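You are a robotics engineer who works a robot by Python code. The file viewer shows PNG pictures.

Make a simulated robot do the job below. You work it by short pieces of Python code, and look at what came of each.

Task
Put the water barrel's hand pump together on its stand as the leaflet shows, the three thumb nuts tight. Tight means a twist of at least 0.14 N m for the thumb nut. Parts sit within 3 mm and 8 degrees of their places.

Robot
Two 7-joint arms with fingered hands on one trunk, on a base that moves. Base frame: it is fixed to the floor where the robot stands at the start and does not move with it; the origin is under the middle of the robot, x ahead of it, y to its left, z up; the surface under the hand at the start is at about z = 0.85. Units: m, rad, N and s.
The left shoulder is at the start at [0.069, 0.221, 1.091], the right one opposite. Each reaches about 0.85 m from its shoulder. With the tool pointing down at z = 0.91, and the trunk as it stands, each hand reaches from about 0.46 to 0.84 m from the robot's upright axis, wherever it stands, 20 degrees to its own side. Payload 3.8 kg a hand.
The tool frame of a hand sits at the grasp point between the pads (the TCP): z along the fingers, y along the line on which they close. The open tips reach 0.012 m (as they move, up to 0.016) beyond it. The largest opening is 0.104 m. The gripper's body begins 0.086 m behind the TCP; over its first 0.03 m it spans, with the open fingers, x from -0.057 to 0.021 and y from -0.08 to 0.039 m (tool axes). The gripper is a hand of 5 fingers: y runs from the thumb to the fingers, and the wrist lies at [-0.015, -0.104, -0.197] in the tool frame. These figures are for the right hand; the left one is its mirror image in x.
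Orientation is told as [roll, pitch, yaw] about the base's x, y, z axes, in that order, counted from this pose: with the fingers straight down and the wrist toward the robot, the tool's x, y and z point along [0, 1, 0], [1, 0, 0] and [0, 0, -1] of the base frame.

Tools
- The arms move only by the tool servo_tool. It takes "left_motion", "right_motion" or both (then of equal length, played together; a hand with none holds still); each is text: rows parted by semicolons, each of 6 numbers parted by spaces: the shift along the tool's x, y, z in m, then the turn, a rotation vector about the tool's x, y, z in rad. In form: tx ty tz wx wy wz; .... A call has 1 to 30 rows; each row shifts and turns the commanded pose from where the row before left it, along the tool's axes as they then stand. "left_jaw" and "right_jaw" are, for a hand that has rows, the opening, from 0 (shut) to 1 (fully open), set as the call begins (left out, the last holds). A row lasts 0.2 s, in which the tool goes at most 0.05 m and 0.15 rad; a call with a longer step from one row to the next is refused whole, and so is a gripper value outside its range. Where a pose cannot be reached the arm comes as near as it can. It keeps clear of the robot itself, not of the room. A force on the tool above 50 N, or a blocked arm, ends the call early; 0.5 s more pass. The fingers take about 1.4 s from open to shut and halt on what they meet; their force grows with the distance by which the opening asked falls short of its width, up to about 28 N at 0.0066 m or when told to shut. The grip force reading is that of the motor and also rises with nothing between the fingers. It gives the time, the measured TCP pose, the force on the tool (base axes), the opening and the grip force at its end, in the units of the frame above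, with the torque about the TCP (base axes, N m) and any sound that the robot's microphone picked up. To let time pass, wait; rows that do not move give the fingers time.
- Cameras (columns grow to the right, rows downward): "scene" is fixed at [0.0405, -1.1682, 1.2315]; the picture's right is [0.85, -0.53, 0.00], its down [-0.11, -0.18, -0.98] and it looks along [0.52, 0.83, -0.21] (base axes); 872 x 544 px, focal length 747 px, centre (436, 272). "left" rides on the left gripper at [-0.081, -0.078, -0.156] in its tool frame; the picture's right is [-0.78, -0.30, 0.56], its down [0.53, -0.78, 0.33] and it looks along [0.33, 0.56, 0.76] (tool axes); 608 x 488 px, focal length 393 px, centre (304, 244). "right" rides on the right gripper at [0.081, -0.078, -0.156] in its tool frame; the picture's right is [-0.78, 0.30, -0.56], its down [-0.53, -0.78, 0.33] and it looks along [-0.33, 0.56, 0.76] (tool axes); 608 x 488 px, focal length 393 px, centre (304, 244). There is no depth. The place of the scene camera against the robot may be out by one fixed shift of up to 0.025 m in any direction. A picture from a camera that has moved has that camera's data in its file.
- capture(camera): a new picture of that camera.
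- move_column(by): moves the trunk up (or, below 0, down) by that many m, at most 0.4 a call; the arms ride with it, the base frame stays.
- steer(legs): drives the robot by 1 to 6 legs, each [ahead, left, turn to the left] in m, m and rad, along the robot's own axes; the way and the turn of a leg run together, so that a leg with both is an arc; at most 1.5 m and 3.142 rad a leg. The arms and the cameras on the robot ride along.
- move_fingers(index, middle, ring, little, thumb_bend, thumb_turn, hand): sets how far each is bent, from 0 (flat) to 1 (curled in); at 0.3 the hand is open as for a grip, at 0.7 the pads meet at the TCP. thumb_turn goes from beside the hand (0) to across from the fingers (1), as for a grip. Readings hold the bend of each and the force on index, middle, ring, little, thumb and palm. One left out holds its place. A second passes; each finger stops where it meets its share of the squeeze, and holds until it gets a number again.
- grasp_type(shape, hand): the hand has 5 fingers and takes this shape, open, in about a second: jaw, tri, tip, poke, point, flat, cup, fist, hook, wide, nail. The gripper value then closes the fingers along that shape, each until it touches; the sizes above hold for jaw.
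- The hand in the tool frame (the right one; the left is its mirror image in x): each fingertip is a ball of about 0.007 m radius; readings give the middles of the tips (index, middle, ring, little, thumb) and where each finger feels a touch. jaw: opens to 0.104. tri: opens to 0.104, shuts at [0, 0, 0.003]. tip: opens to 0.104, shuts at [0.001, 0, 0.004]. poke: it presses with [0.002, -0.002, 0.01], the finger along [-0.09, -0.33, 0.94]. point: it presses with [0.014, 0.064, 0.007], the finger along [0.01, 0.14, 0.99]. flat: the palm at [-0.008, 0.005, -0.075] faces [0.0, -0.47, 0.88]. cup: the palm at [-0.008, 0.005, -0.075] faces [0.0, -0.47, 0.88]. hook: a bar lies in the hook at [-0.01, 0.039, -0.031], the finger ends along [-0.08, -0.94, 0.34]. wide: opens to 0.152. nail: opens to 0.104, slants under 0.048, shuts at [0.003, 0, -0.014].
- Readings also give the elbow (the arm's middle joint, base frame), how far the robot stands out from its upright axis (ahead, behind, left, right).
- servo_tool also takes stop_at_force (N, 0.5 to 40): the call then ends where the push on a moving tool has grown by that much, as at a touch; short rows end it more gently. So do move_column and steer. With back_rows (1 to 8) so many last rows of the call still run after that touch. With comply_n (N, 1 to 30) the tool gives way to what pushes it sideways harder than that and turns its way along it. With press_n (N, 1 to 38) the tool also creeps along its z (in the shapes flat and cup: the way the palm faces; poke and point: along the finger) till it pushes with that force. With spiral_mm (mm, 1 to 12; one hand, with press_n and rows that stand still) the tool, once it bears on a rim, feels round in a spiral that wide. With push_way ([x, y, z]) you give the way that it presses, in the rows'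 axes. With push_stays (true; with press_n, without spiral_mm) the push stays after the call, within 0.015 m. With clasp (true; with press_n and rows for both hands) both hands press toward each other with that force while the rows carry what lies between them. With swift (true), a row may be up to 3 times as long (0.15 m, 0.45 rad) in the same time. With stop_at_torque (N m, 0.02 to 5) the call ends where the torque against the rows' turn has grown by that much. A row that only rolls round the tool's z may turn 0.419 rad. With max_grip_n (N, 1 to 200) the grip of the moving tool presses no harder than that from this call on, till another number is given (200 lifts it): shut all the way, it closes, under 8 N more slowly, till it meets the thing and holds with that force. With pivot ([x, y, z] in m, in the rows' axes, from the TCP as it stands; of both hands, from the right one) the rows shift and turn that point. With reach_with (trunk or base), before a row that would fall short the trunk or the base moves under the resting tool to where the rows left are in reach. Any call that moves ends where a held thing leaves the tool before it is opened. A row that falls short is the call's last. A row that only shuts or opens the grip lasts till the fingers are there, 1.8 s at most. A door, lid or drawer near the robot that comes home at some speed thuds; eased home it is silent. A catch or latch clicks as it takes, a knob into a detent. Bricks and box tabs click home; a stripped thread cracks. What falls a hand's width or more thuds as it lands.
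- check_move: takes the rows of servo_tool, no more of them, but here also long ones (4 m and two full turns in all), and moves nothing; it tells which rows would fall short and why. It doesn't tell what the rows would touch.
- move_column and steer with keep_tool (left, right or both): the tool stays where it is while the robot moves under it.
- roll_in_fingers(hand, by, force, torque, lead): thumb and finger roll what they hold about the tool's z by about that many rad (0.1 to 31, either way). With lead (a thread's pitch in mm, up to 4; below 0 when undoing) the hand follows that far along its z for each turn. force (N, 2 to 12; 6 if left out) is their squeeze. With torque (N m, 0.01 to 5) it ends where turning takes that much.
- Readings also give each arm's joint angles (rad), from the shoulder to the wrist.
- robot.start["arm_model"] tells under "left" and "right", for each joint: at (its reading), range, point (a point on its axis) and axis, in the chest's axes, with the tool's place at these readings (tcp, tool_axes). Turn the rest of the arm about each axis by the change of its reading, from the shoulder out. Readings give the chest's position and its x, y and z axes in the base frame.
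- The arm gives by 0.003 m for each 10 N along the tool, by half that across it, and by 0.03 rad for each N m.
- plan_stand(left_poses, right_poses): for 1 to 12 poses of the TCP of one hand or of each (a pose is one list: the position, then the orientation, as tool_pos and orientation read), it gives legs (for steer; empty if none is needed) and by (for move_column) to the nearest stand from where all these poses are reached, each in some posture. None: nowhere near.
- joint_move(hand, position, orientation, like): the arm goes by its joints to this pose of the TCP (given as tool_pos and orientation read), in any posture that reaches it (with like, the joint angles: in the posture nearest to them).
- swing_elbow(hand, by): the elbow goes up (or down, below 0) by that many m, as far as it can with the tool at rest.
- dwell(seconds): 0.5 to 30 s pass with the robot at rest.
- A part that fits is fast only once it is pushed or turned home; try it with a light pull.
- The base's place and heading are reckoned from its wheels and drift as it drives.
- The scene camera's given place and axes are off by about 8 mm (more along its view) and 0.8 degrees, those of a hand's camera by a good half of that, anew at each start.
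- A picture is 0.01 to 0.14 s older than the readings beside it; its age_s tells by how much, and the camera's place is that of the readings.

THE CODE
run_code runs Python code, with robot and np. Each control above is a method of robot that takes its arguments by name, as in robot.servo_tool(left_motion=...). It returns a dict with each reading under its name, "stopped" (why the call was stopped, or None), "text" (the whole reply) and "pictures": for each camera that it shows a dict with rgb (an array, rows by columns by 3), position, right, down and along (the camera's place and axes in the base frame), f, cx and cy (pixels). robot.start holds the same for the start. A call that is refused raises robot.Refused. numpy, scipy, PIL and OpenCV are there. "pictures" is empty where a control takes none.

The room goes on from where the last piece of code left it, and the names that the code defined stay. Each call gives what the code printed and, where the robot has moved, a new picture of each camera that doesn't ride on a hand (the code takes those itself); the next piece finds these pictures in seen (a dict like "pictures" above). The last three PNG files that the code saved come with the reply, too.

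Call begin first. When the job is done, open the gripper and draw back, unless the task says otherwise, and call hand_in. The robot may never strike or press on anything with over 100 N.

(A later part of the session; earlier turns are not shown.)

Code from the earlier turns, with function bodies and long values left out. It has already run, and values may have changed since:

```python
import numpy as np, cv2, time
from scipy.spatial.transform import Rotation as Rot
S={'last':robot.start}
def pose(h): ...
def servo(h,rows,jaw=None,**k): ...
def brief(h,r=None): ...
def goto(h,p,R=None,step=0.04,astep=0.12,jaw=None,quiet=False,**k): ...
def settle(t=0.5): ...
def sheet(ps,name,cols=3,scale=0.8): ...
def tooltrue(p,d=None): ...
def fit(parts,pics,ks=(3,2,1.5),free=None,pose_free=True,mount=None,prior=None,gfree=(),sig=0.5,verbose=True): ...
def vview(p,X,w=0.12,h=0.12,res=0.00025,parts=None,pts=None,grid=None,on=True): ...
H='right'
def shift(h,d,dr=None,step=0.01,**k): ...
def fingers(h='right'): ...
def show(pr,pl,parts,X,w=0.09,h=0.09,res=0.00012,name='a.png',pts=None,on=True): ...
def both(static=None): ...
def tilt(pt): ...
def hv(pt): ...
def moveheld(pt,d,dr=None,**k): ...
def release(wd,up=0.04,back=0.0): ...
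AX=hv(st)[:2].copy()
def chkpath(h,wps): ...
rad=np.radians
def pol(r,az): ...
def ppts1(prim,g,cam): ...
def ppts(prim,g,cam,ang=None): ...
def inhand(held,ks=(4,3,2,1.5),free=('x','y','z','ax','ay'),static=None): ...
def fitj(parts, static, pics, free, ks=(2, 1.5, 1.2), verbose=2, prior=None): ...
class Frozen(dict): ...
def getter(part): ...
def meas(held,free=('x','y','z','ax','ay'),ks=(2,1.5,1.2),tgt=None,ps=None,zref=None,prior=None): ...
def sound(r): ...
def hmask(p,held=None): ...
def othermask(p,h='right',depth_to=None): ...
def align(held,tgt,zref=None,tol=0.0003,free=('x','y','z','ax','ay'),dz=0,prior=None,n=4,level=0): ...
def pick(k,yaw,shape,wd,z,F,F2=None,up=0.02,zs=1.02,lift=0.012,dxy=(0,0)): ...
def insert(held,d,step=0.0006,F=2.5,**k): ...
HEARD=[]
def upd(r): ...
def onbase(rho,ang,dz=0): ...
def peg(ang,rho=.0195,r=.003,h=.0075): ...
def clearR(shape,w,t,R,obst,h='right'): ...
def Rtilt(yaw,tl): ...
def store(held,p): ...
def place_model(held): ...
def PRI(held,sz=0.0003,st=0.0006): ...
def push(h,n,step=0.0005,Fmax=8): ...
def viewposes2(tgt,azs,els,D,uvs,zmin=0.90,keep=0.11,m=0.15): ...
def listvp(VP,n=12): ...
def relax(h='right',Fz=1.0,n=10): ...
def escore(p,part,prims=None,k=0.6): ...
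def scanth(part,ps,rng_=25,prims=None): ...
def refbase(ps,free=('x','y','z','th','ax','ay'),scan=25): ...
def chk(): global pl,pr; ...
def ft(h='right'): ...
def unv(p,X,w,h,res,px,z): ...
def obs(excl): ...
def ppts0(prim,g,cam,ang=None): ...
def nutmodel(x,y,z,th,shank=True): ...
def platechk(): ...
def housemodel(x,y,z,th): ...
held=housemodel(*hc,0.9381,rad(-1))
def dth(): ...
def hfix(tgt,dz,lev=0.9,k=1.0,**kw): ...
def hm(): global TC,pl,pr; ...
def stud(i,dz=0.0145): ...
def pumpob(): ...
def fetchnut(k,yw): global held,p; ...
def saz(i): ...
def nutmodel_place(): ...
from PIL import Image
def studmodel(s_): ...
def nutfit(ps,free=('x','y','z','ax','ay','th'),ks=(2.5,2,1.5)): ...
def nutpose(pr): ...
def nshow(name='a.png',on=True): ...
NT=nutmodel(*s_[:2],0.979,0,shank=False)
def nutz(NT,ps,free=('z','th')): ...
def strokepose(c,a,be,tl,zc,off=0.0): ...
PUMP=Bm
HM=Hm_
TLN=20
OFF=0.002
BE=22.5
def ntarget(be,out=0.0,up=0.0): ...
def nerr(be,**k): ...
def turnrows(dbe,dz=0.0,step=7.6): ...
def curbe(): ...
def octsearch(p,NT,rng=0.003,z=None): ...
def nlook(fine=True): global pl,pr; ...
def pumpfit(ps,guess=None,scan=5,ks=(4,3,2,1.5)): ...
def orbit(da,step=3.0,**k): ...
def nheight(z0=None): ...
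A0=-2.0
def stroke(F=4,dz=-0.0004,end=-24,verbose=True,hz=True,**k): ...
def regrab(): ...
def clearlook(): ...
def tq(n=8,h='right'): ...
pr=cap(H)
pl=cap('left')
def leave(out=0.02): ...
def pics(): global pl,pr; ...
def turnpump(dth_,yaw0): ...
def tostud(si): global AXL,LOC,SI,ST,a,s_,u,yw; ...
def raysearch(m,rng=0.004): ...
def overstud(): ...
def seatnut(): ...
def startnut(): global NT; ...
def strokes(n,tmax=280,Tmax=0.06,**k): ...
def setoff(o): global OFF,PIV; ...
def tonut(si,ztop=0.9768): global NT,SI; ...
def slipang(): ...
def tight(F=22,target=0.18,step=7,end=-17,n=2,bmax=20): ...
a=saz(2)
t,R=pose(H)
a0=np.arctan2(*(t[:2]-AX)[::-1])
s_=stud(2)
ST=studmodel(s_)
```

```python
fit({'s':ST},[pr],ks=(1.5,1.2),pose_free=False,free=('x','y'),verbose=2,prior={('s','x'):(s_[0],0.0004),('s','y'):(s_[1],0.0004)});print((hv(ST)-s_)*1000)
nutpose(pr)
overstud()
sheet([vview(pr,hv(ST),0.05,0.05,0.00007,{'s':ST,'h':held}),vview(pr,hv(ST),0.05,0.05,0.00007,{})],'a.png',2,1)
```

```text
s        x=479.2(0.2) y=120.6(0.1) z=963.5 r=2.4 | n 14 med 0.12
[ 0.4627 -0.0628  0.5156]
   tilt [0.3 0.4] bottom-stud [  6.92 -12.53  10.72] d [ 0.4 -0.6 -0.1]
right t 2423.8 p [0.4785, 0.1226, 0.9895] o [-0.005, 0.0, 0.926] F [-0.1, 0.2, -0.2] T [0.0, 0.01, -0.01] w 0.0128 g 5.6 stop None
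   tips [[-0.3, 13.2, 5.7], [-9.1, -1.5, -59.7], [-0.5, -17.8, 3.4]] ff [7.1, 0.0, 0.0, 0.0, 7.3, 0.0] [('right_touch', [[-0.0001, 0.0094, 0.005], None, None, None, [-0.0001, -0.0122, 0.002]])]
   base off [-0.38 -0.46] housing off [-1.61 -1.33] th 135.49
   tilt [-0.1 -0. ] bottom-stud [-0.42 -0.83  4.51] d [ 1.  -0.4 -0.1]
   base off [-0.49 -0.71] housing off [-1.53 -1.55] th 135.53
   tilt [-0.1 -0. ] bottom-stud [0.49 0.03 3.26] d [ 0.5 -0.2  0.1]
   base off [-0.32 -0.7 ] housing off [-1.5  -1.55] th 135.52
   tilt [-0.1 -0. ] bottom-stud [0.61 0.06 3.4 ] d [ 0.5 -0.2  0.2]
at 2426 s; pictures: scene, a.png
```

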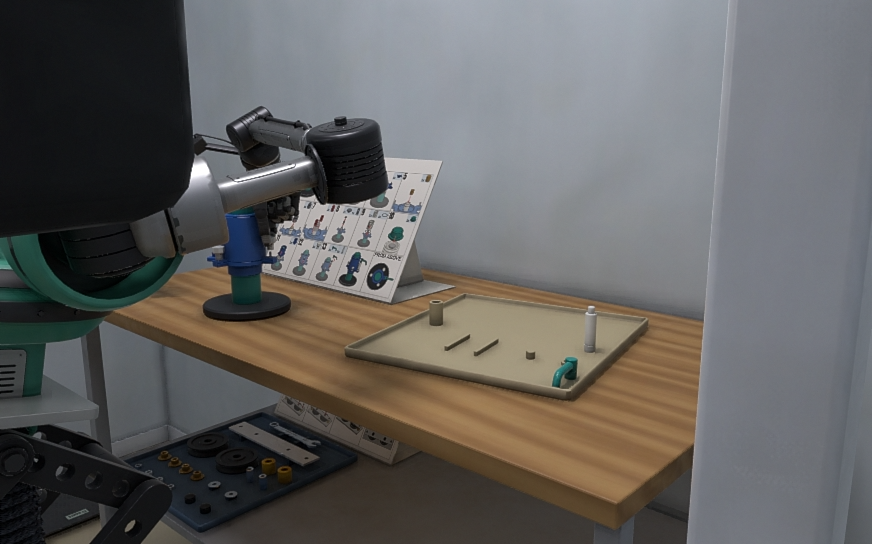

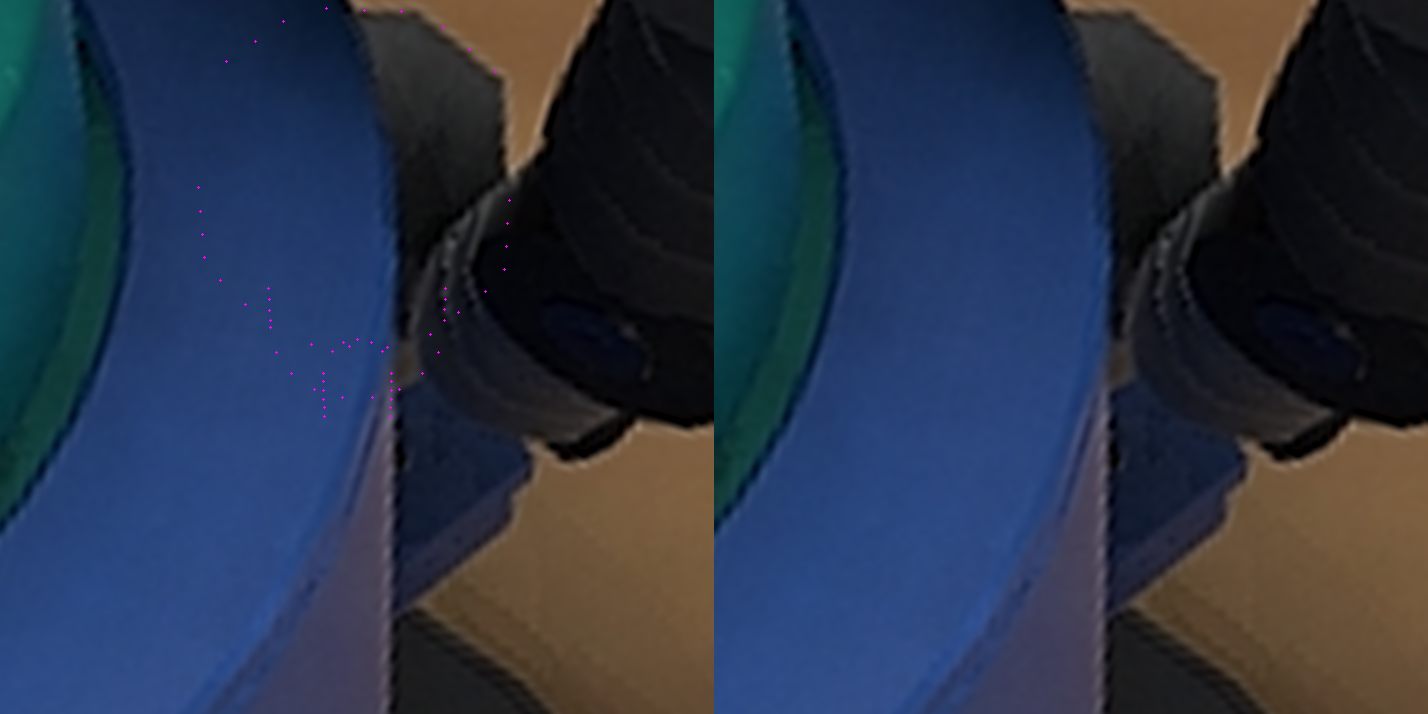

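```python
shift(H,[-0.0007,0,0]);settle();pumpfit(pics(),scan=0);nutpose(pr)
print(seatnut())
```

```text
base off [-1.25  0.41] housing off [-2.3  -0.22] th 135.55
   tilt [-0.  0.] bottom-stud [-1.35  1.39  2.95] d [-0.   0.1  0. ]
right t 2431.6 p [0.4787, 0.1235, 0.9783] o [-0.003, 0.001, 0.925] F [0.5, 0.2, 1.4] T [0.01, -0.01, 0.01] w 0.0129 g 5.6 stop None
   tips [[-0.3, 13.2, 5.7], [-9.1, -1.5, -59.7], [-0.5, -17.8, 3.4]] ff [7.4, 0.0, 0.0, 0.0, 7.4, 0.1] [('right_touch', [[0.0012, 0.0088, 0.004], None, None, None, [0.0001, -0.012, 0.0031]])]
stopped in row 20 (right hand): the force on the tool changed by as much as was asked; the commanded pose now lies on the row's line, as far along as the tool got
   base off [-0.63 -0.25] housing off [-1.59 -1.21] th 135.56
   tilt [-0.1  0. ] bottom-stud [-0.41  0.04 -6.76] d [ 0.1 -0.4  0.1]
[0.4788 0.1207 0.9567]
0.9567389891920691
at 2432 s; pictures: scene, a.png
```

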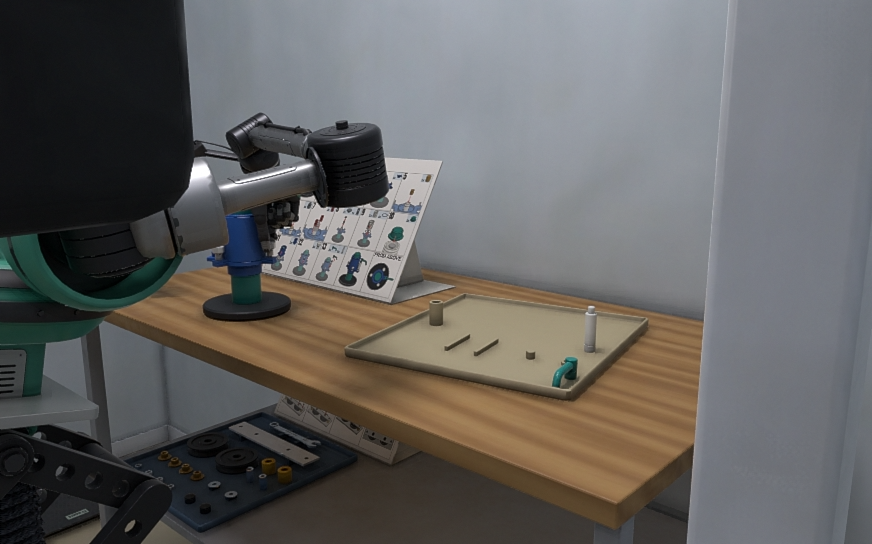

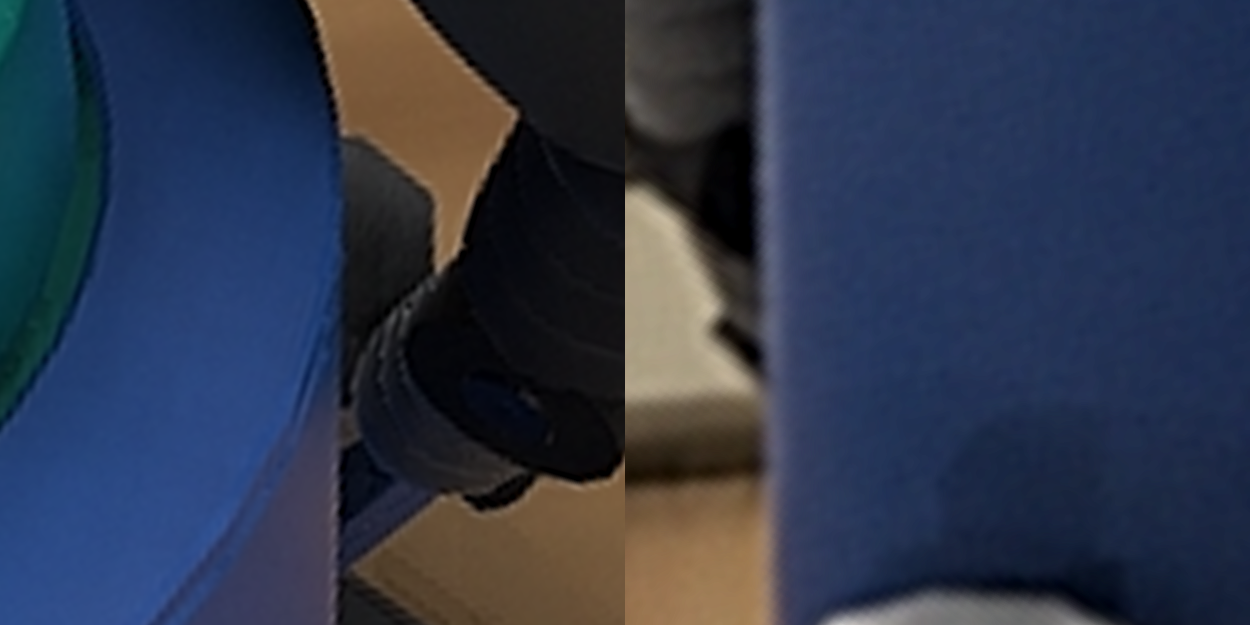

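```python
r=orbit(21,step=2.0);settle();brief(H);fingers()
pumpfit(pics(),scan=8)
if abs(np.degrees(PUMP['v']['th']/.05)-156.5)<5:
    r=orbit(21,step=2.0);settle();brief(H);fingers()
    pumpfit(pics(),scan=8)
s_=stud(2);ST=studmodel(s_);ST['v']['z']=0.9635;nutpose(pr);nshow(on=False)
show(pr,pl,{'p':PUMP},np.array([*AX[:2],0.98]),w=0.19,h=0.15,res=0.0003,name='b.png')
```

```text
right t 2434.6 p [0.4882, 0.139, 0.9786] o [-0.006, 0.003, 1.289] F [1.0, 0.3, 0.5] T [0.08, -0.04, 0.01] w 0.0129 g 6.1 stop None
   tips [[-0.3, 13.2, 5.7], [-9.1, -1.5, -59.7], [-0.5, -17.8, 3.4]] ff [7.5, 0.1, 0.0, 0.0, 7.3, 0.1] [('right_touch', [[0.0005, 0.0101, 0.0056], None, None, None, [0.0003, -0.0121, 0.0026]])]
   base off [-0.58  0.1 ] housing off [-0.91 -1.18] th 155.92
right t 2437.8 p [0.4928, 0.1558, 0.9778] o [-0.007, 0.002, 1.662] F [0.7, 0.6, 0.3] T [0.01, 0.06, -0.01] w 0.0129 g 6.1 stop None
   tips [[-0.3, 13.2, 5.7], [-9.1, -1.5, -59.7], [-0.5, -17.8, 3.4]] ff [7.5, 0.1, 0.0, 0.0, 7.2, 0.1] [('right_touch', [[0.0006, 0.0088, 0.0049], None, None, None, [0.0007, -0.0118, 0.0027]])]
   base off [-0.65  0.03] housing off [-0.83 -1.26] th 176.53
   tilt [-0.2 -0.2] bottom-stud [-0.41 -0.35 -6.57] d [-0.1  0.2  0.2]
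at 2438 s; pictures: scene, a.png, b.png
```

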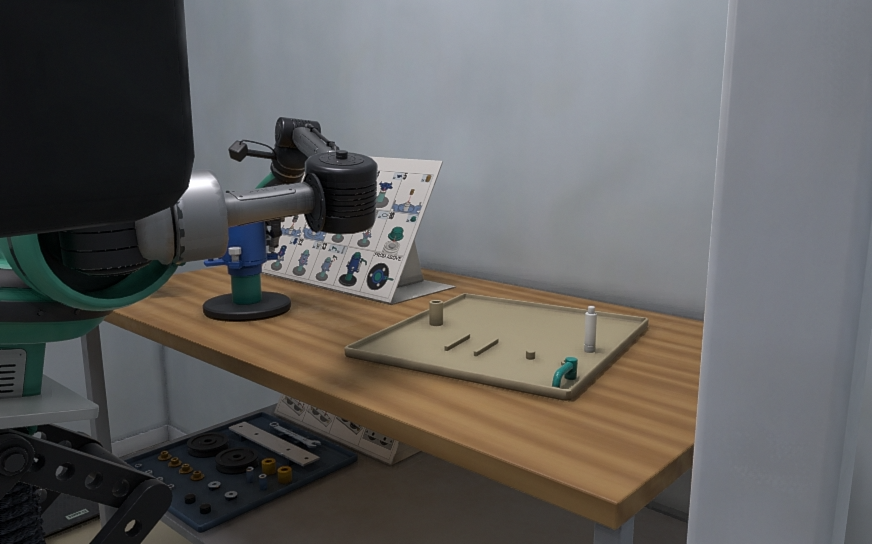

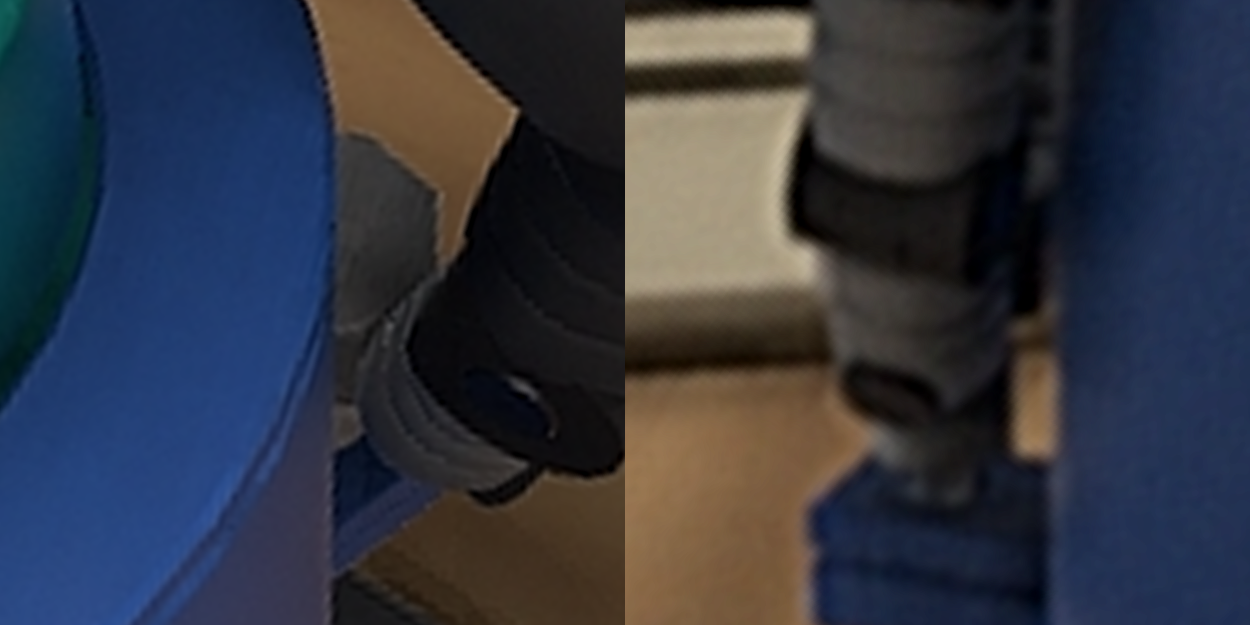

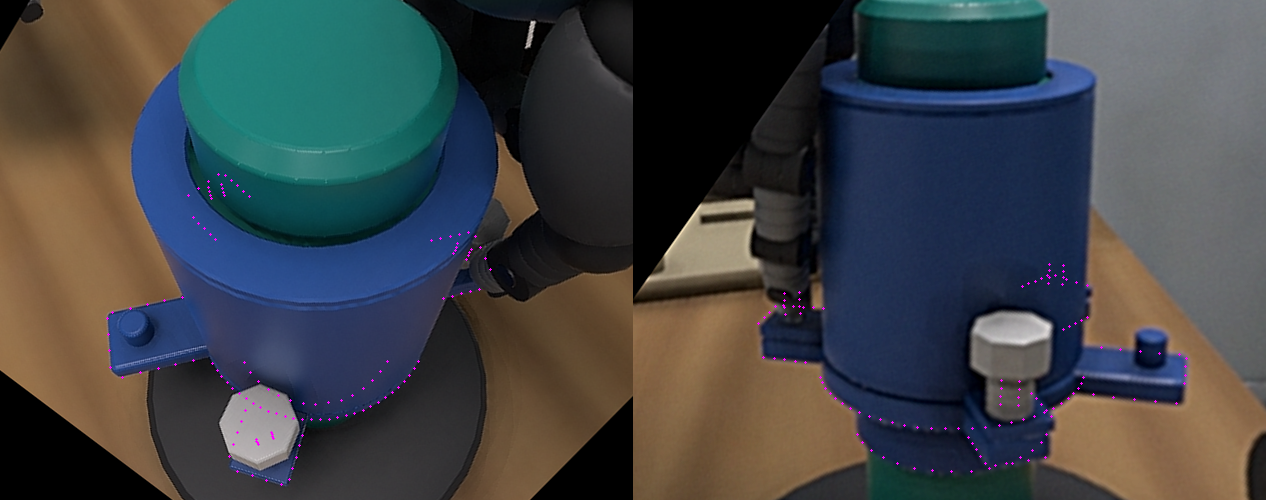

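```python
setoff(0.002);startnut();LOG=[]
for i in range(3): stroke(F=5)
sheet([vview(pr,hv(NT)-[0,0,.005],0.06,0.06,0.0001,{'n':NT}),vview(pl,hv(NT)-[0,0,.005],0.06,0.06,0.0001,{'n':NT})],'a.png',2,1)
```

```text
right t 2439.8 p [0.493, 0.1557, 0.9776] o [-0.005, -0.002, 1.386] F [-0.2, -0.9, 1.3] T [-0.01, -0.02, -0.01] w 0.0125 g 6.4 stop None
   tips [[-0.3, 13.2, 5.7], [-9.1, -1.5, -59.7], [-1.0, -17.1, 2.7]] ff [7.1, 0.1, 0.0, 0.1, 7.5, 0.1] [('right_touch', [[-0.0002, 0.0086, 0.0047], None, None, None, [-0.0012, -0.0118, 0.0037]])]
right t 2444.8 p [0.4959, 0.1555, 0.9792] o [0.349, -0.003, 1.537] F [-0.1, 0.1, -0.7] T [0.01, 0.03, 0.0] w 0.0295 g 0.1 stop None
   tips [[0.1, 21.8, 3.7], [-7.8, -3.5, -48.2], [-0.4, -23.2, 2.7]] ff [0.1, 0.0, 0.0, 0.1, 0.1, 0.1] []
(np.float64(1.3338487518148554), np.float64(-3.3083050271726946)) [0.493  0.1535 0.9799] [0.4933 0.154  0.963 ]
b0 -7 turned 17 lag -3  Tz 0.01 F [ 1.6 -1.2  1.3] ff 5.7 6.5 tipx 0.5 -1.0 e [-1.4 -0.9 -2. ] a -2.5 z 0.9803 t 2451 
b0 17 turned 41 lag 17  Tz 0.02 F [ 1.1 -0.6 -0.2] ff 2.4 3.0 tipx -0.2 -1.1 e [ 0.4 -2.6 -0.2] a -2.4 z 0.9801 t 2459 
b0 -7 turned 17 lag -0  Tz 0.00 F [ 0.4 -0.4  0.3] ff 5.1 5.6 tipx 0.5 -1.4 e [-1.  -2.5 -0.1] a -2.8 z 0.9751 t 2466
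at 2466 s; pictures: scene, a.png
```

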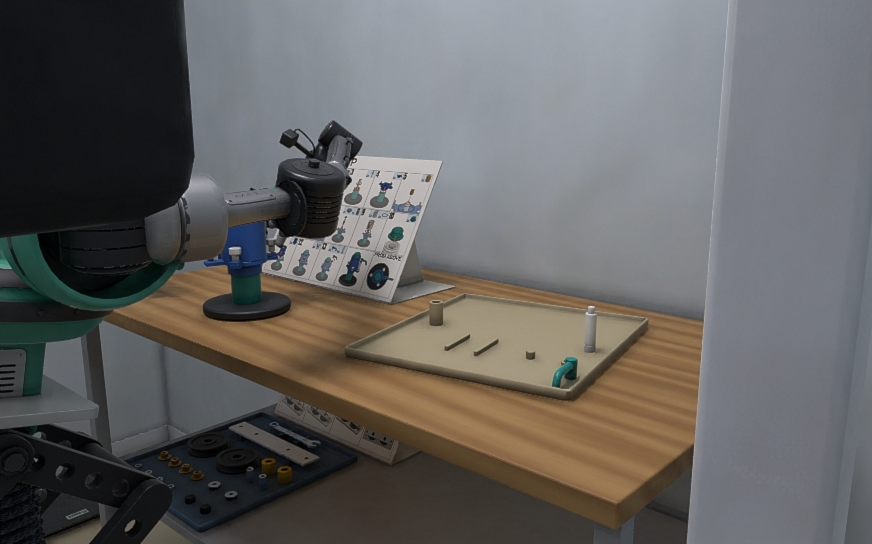

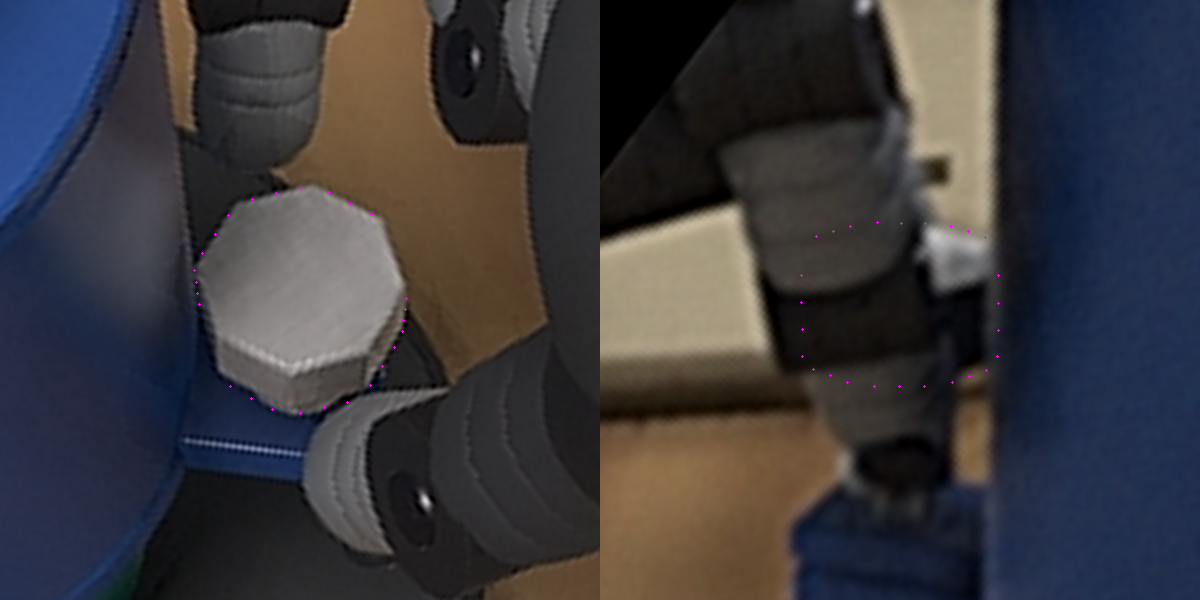

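```python
print(BE,A0)
strokes(16,tmax=420,Tmax=0.06,F=6)
```

```text
22.5 -2.0
45/10/0.03  48/-4/0.01  48/7/-0.01  48/10/0.02  48/5/0.02  19/4/0.01  47/-4/0.00  41/12/0.05  48/11/0.06  20/-5/0.06  39/8/0.01  48/8/0.02  16/-6/0.01  38/9/0.05  48/14/0.01  
z est 0.9789 turns 1.61 a -0.4
at 2566 s; pictures: scene
```

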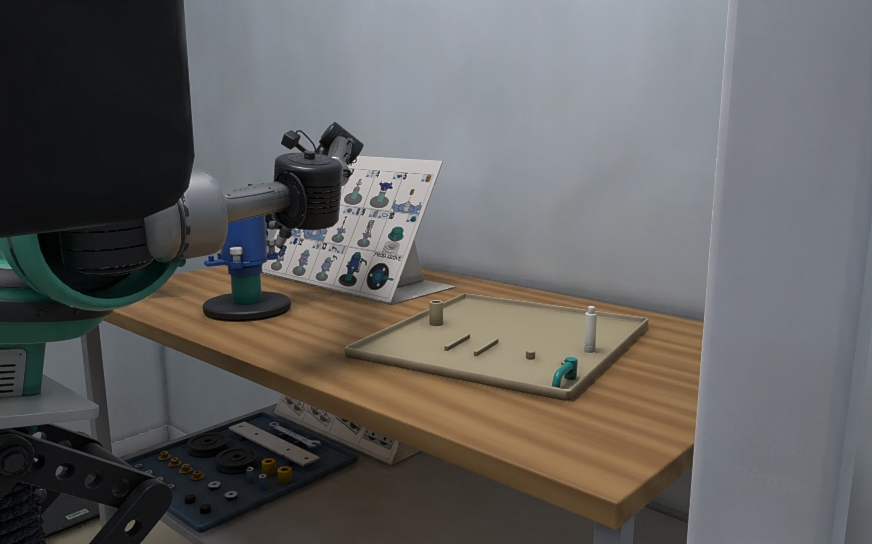

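```python
clearlook();regrab()
strokes(13,tmax=360,Tmax=0.065,F=6)
```

```text
[0.4937 0.1565 0.9787] [0.4942 0.1572 0.963 ] (np.float64(-2.6360411419705656), np.float64(-0.8353947969494009))
48/12/0.01  21/-3/0.02  40/2/0.01  48/7/0.03  48/4/0.00  48/9/0.02  16/-7/0.04  38/8/0.02  48/5/-0.02  48/3/0.03  
z est 0.9779 turns 2.62 a -2.2
at 2641 s; pictures: scene, b.png
```

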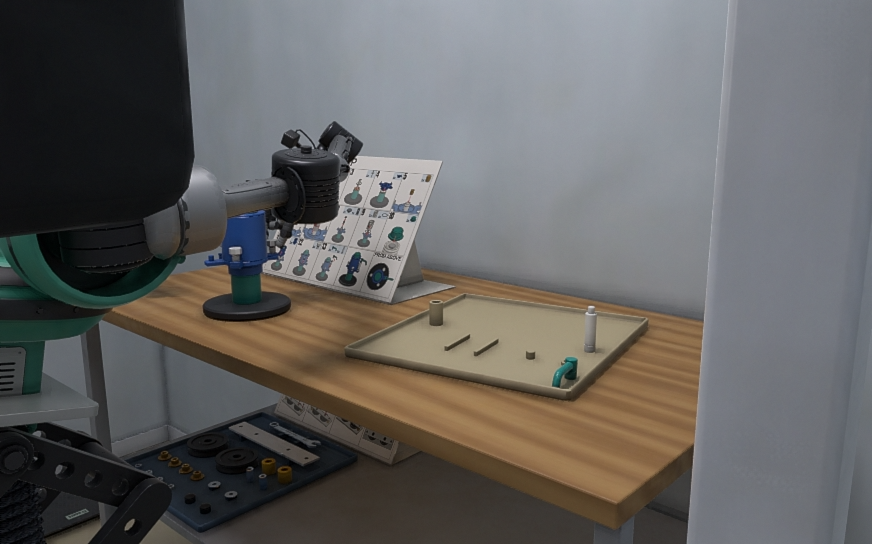

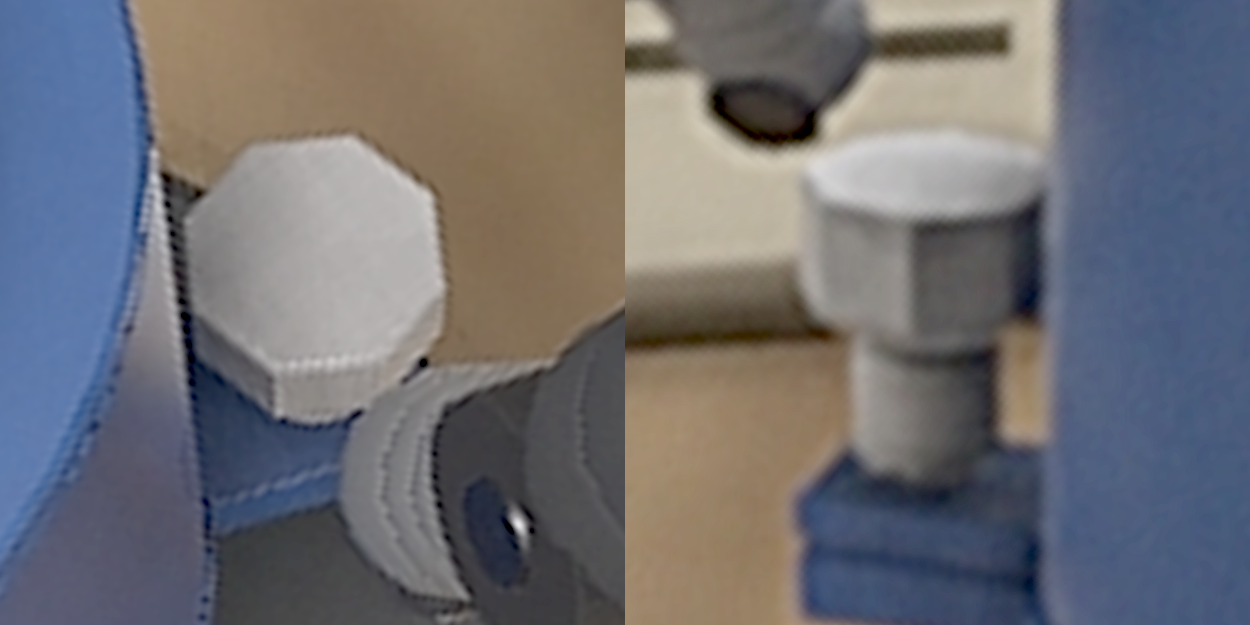

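```python
strokes(16,tmax=420,Tmax=0.055,F=6)
```

```text
48/7/0.04  48/6/0.05  19/1/0.04  44/5/0.02  48/6/0.01  48/4/0.04  48/7/0.03  16/1/0.02  45/0/0.05  48/7/0.01  48/13/0.02  16/-6/0.02  40/8/0.02  48/8/0.04  48/-21/0.03  
z est 0.9767 turns 4.18 a -3.2
at 2739 s; pictures: scene
```

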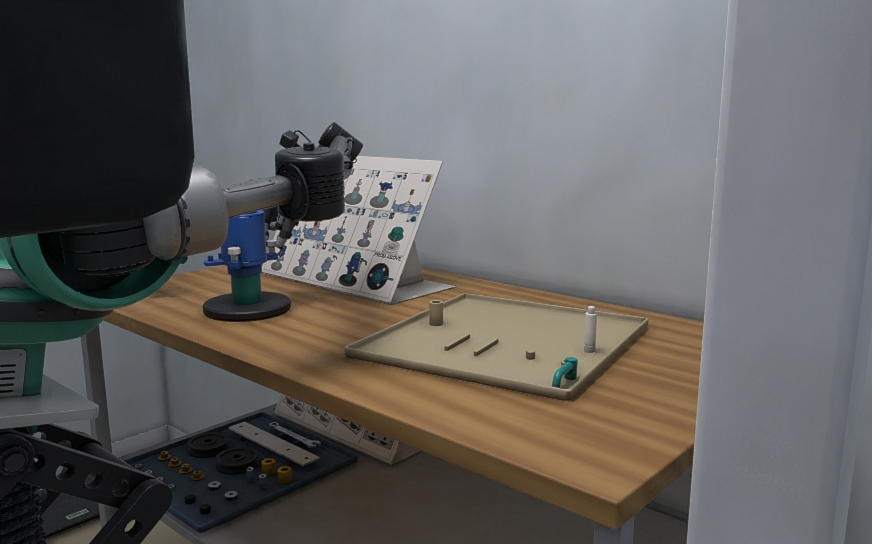

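```python
clearlook();regrab()
print(tight(F=22,target=0.185,step=7,bmax=22,wrap=30,slmax=21))
```

```text
[0.4932 0.1537 0.9771] [0.4934 0.1542 0.963 ] (np.float64(-2.951800779633288), np.float64(-3.481834737124641))
start b0 16 flats at 10
  b 9 Tz 0.047 Fr 0.2 Ft -1.0 Fz 0.1 ff [19.7 19.7] tipx 0.0 2.4 touchx -0 1 ahead -5 nut 0 off [0.8 0.3]
  b 2 Tz 0.047 Fr 0.5 Ft -0.9 Fz 0.1 ff [19.7 19.8] tipx 1.2 2.3 touchx 0 1 ahead -7 nut 36 off [ 1.6 -0.4]
  b -5 Tz 0.073 Fr 0.6 Ft -1.5 Fz -0.1 ff [19.6 20.2] tipx 1.2 2.3 touchx 1 1 ahead -3 nut 33 off [0.9 0.3]
  b -12 Tz 0.067 Fr -0.2 Ft -1.3 Fz -0.2 ff [20.  20.5] tipx 2.5 0.1 touchx 2 -0 ahead -4 nut 26 off [0.2 0.4]
  b -17 Tz 0.083 Fr -0.7 Ft -1.5 Fz 0.1 ff [19.8 20.7] tipx 2.5 1.4 touchx 1 -0 ahead 1 nut 26 off [0.5 0.4]
nut turned on the stud (mod 45) 22 of 33 a -3.4
(np.False_, np.float64(0.08333333333333333), False)
at 2763 s; pictures: scene, b.png, c.png
```

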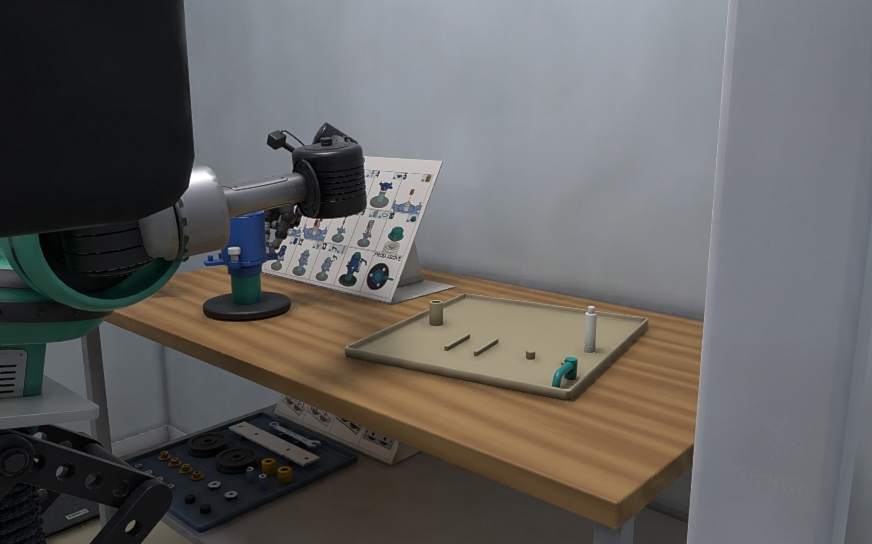

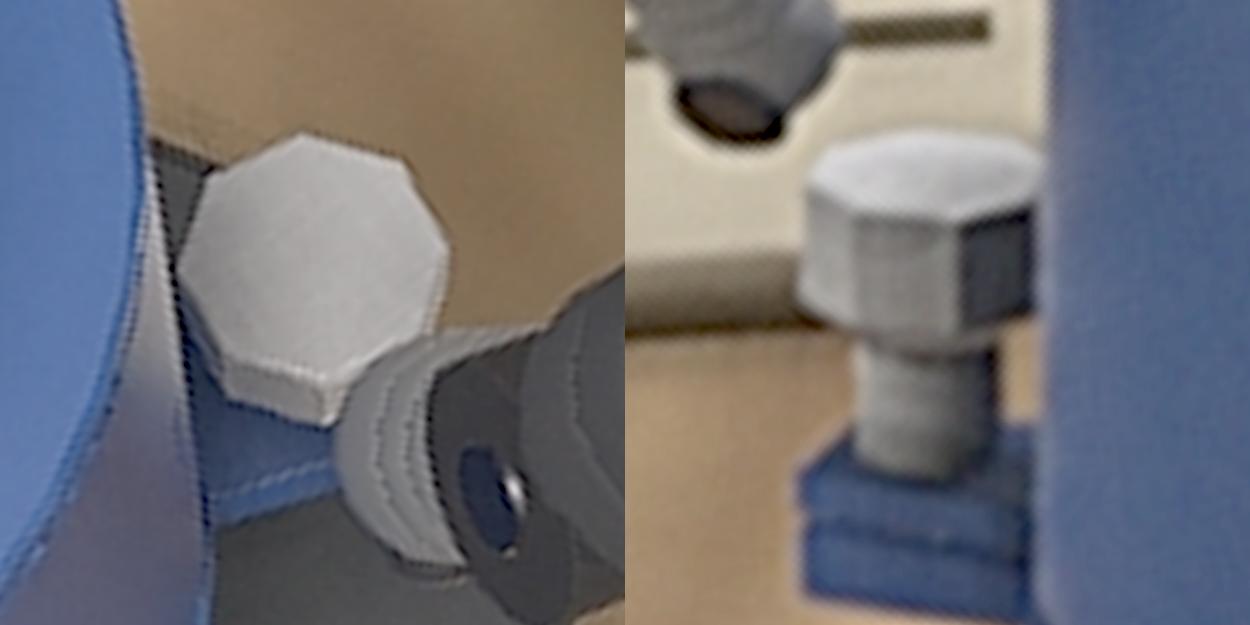

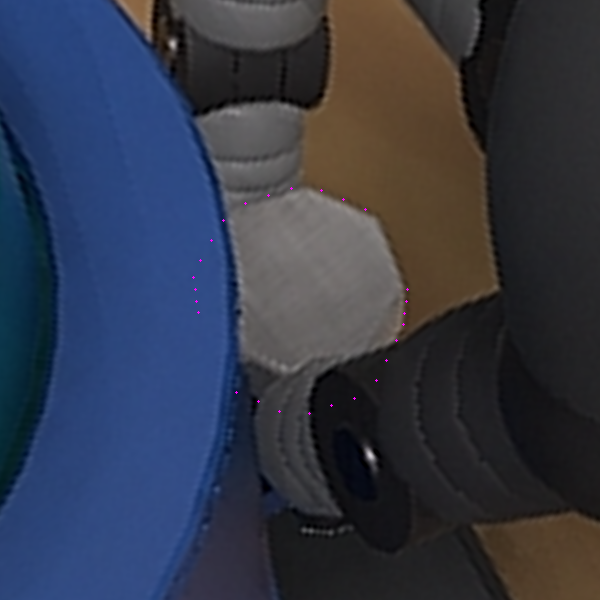

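```python
for i in range(2):
    res=tight(F=24,target=0.185,step=7,bmax=23,wrap=35,slmax=21);print(res)
    if res[0] or res[2]: break
```

```text
start b0 23 flats at 29
  b 16 Tz 0.060 Fr 0.4 Ft -1.5 Fz -0.1 ff [23.  24.5] tipx 0.4 -1.0 touchx -0 0 ahead 7 nut 21 off [ 1.5 -0.9]
  b 9 Tz 0.060 Fr 0.9 Ft -1.9 Fz -0.1 ff [21.7 24.9] tipx 0.4 0.2 touchx 1 -0 ahead 14 nut 21 off [ 2.5 -1.3]
  b 2 Tz 0.113 Fr 0.1 Ft -2.1 Fz 0.2 ff [21.7 24.1] tipx 0.4 0.1 touchx 1 0 ahead 15 nut 15 off [ 2.6 -0.8]
  b -5 Tz 0.083 Fr 0.4 Ft -2.0 Fz 0.3 ff [21.9 23.8] tipx 0.4 0.1 touchx 0 -1 ahead 15 nut 7 off [ 2.2 -0.7]
  b -12 Tz 0.123 Fr 0.5 Ft -3.0 Fz 0.8 ff [21.3 23.7] tipx 0.8 0.9 touchx 0 -0 ahead 16 nut 2 off [ 1.7 -0.3]
  b -17 Tz 0.130 Fr 1.4 Ft -2.4 Fz 0.8 ff [21.6 23.3] tipx -0.6 0.9 touchx 1 0 ahead 15 nut 40 off [ 2.  -0.4]
nut turned on the stud (mod 45) 28 of 40 a -3.0
(np.False_, np.float64(0.13), False)
start b0 11 flats at -1
  b 4 Tz 0.080 Fr -0.1 Ft -1.5 Fz 0.1 ff [22.8 23.8] tipx 1.2 0.6 touchx 0 -2 ahead -13 nut 33 off [ 1.3 -0.8]
  b -3 Tz 0.090 Fr 0.8 Ft -1.3 Fz 1.1 ff [23.  24.7] tipx 1.2 -1.4 touchx 1 -1 ahead -5 nut 34 off [ 1.8 -0.8]
  b -10 Tz 0.147 Fr 0.8 Ft -2.9 Fz 1.4 ff [22.2 24.9] tipx 1.4 -0.4 touchx 2 0 ahead -7 nut 26 off [ 2.  -0.9]
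  b -17 Tz 0.140 Fr 1.6 Ft -2.6 Fz 1.3 ff [21.6 23.5] tipx 1.4 2.3 touchx 2 1 ahead -6 nut 20 off [ 2.8 -0.8]
nut turned on the stud (mod 45) 16 of 28 a -5.7
(np.False_, np.float64(0.1466666666666667), False)
at 2794 s; pictures: scene, c.png
```

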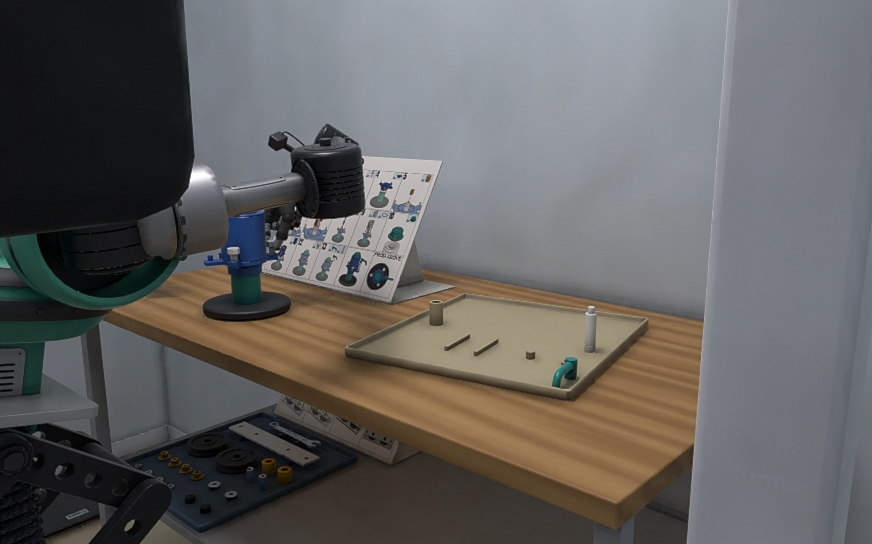

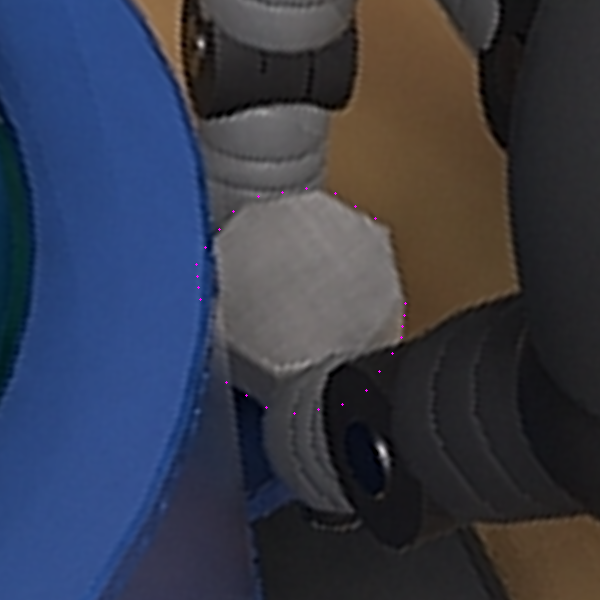

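```python
res=tight(F=24,target=0.19,step=6,bmax=23,wrap=35,slmax=21,n=3);print(res)
```

```text
start b0 23 flats at 25
  b 17 Tz 0.033 Fr 0.1 Ft -0.4 Fz 0.0 ff [22.9 23.7] tipx 0.8 -1.2 touchx 0 -0 ahead 14 nut 26 off [ 1.8 -1.5]
  b 11 Tz 0.130 Fr 0.0 Ft -2.7 Fz 0.3 ff [22.5 25. ] tipx 0.6 -1.2 touchx 0 1 ahead 15 nut 21 off [ 1.9 -1.5]
  b 5 Tz 0.178 Fr -0.7 Ft -3.2 Fz 0.2 ff [22.3 25.5] tipx 0.6 -0.1 touchx -0 0 ahead 14 nut 14 off [ 1.4 -1. ]
  b 0 Tz 0.170 Fr 0.5 Ft -3.2 Fz 0.2 ff [22.3 25.9] tipx 0.6 -0.1 touchx -1 0 ahead 14 nut 9 off [ 1.9 -1.1]
  b -5 Tz 0.191 Fr 0.8 Ft -3.8 Fz 0.4 ff [21.9 26.1] tipx 0.6 1.5 touchx 1 1 ahead 10 nut 0 off [ 1.9 -1.1]
nut turned on the stud (mod 45) 19 of 28 a -6.8
(np.True_, np.float64(0.191), False)
at 2815 s; pictures: scene, c.png
```

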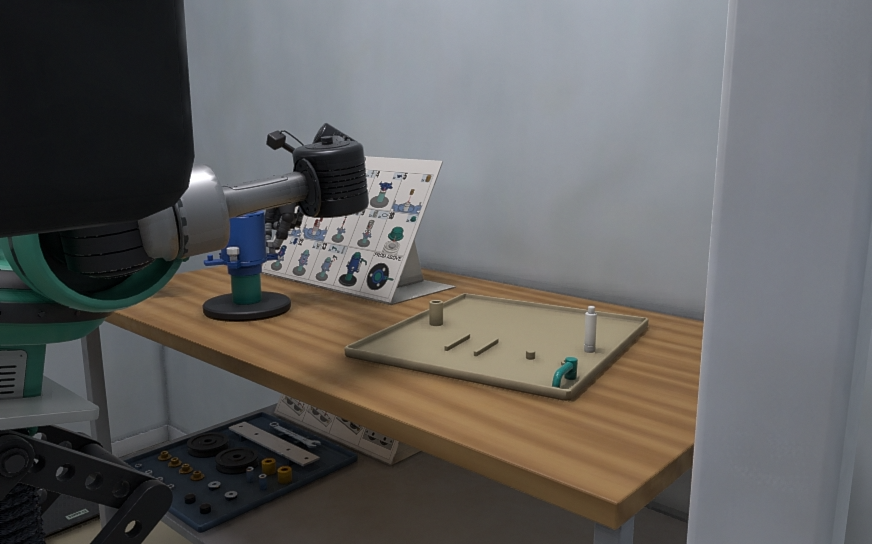

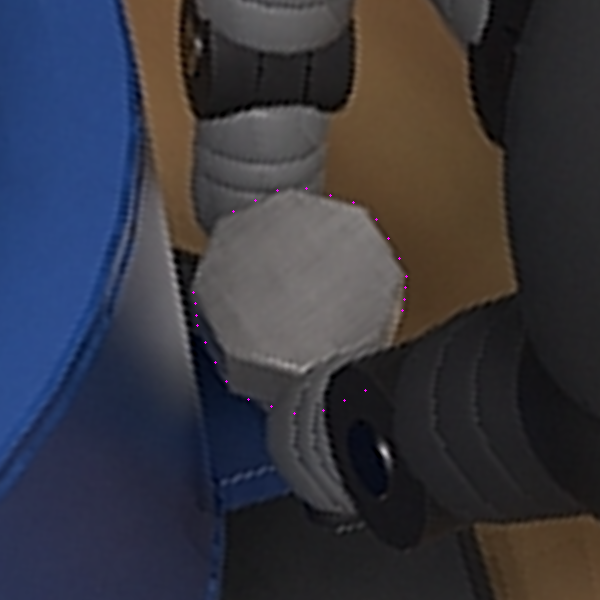

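```python
print(HEARD[-3:]);print(list(S.keys()))
c0=hv(HM)[:2]
def orbpose(az,be=0,tl=None):
    c=np.r_[AX[:2]+0.052*np.array([np.cos(rad(az)),np.sin(rad(az))]),0.9768]
    return strokepose(c,rad(az),be,TLN if tl is None else tl,c[2]-0.005,OFF)
for tl in (20,8):
    print(tl,chkpath(H,[orbpose(az,0,tl) for az in range(-10,-141,-10)]))
    print(tl,chkpath(H,[orbpose(az,0,tl) for az in range(0,61,10)]))
```

```text
[(498.4, 'heard: snap'), (644.5, 'heard: snap')]
['last']
20 every row is in reach
20 right hand would fall short: row 5, 6, 7 (row 5: joint 2 at its end (1 is at the shoulder); short by 0.009 m and 0.157 rad; no clear posture reaches the last pose from here; it does with the base 0.071 m ahead and 0.071 to the left and the trunk moved by -0.15; with reach_with the robot looks for a place from which the rows are 
8 every row is in reach
8 right hand would fall short: row 7 (row 7: joint 2 at its end (1 is at the shoulder); short by 0.009 m and 0.157 rad; no clear posture reaches the last pose from here; it does with the base 0.1 m ahead and 0.0 to the left; it does with the tool turned by [0.454, -0.262, 0.0] rad about the base axes; with reach_with the robot loo
at 2815 s; pictures: scene
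```

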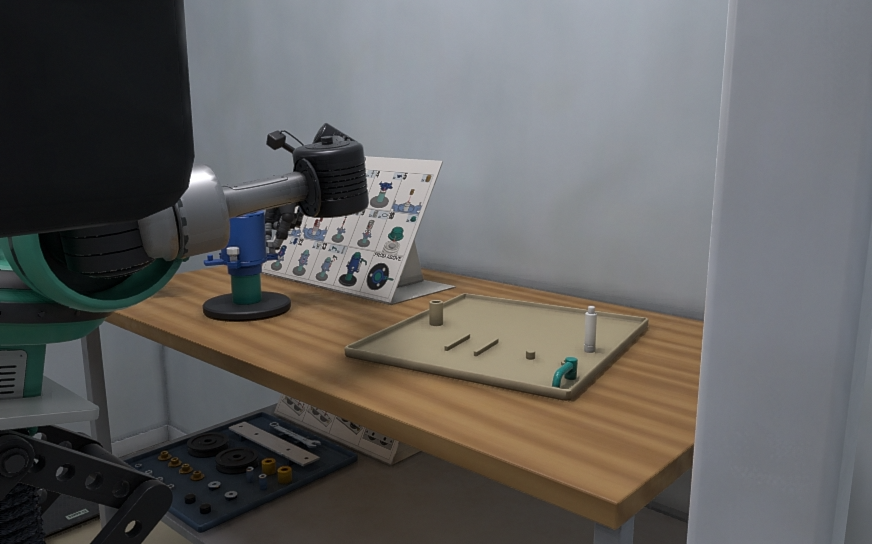

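```python
def flatpinch(F=7):
    be,a=curbe();th=np.degrees(NT['v']['th']/.05);ph=(th-a-90+22.5)%45-22.5;b0=np.clip(ph,-10,12)
    e,er=nerr(b0);shift(H,e,er,step=0.003);settle()
    servo(H,[np.zeros(6)]*3,jaw=0,max_grip_n=F);settle();print('flats %.0f b0 %.0f'%(ph,b0));fingers()
def swing(dth,piece=30):
    n=int(np.ceil(abs(dth)/piece))
    for i in range(n):
        want=np.degrees(PUMP['v']['th']/.05)+dth/n
        r=orbit(dth/n,step=2.0);settle();brief(H);ff=S['last'][H+'_finger forces']
        pumpfit(pics(),scan=10)
        if r['stopped'] or abs(np.degrees(PUMP['v']['th']/.05)-want)>5 or min(ff[0],ff[4])<3 or np.linalg.norm(S['last'][H+'_force'])>4: print('STOP',ff,r['text'][:200]);return False
    return True
flatpinch()
print(swing(58-np.degrees(PUMP['v']['th']/.05)))
show(pr,pl,{'p':PUMP},np.array([*AX[:2],0.98]),w=0.19,h=0.15,res=0.0003,name='b.png')
```

```text
flats 8 b0 8
   tips [[0.9, 14.0, 4.0], [-9.3, -3.3, -57.6], [0.0, -17.4, 3.5]] ff [6.8, 0.0, 0.1, 0.0, 6.8, 0.0] [('right_touch', [[-0.0004, 0.0091, 0.0033], None, None, None, [-0.0004, -0.0119, 0.0029]])]
right t 2823.0 p [0.4836, 0.1272, 0.9753] o [0.349, -0.004, 1.095] F [0.6, 1.0, -0.1] T [0.0, -0.02, -0.02] w 0.0144 g 7.2 stop None
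   base off [-0.15  0.02] housing off [-0.69 -1.37] th 142.55
right t 2826.9 p [0.4656, 0.1109, 0.9751] o [0.346, 0.0, 0.595] F [-0.2, 0.0, -0.1] T [0.03, 0.0, 0.02] w 0.0143 g 6.6 stop None
   base off [ 0.28 -0.43] housing off [-0.91 -1.1 ] th 115.19
right t 2830.7 p [0.4398, 0.1058, 0.9752] o [0.346, -0.002, 0.088] F [-0.8, 0.4, 0.4] T [0.01, -0.02, 0.01] w 0.0143 g 7.0 stop None
   base off [ 0.45 -0.42] housing off [-0.99 -0.65] th 86.06
right t 2834.6 p [0.4141, 0.1135, 0.9752] o [0.346, -0.001, -0.409] F [0.1, -0.3, -0.3] T [-0.01, -0.01, -0.02] w 0.0143 g 7.0 stop None
   base off [-0.89  0.75] housing off [-1.02  1.05] th 57.05
True
at 2835 s; pictures: scene, b.png
```

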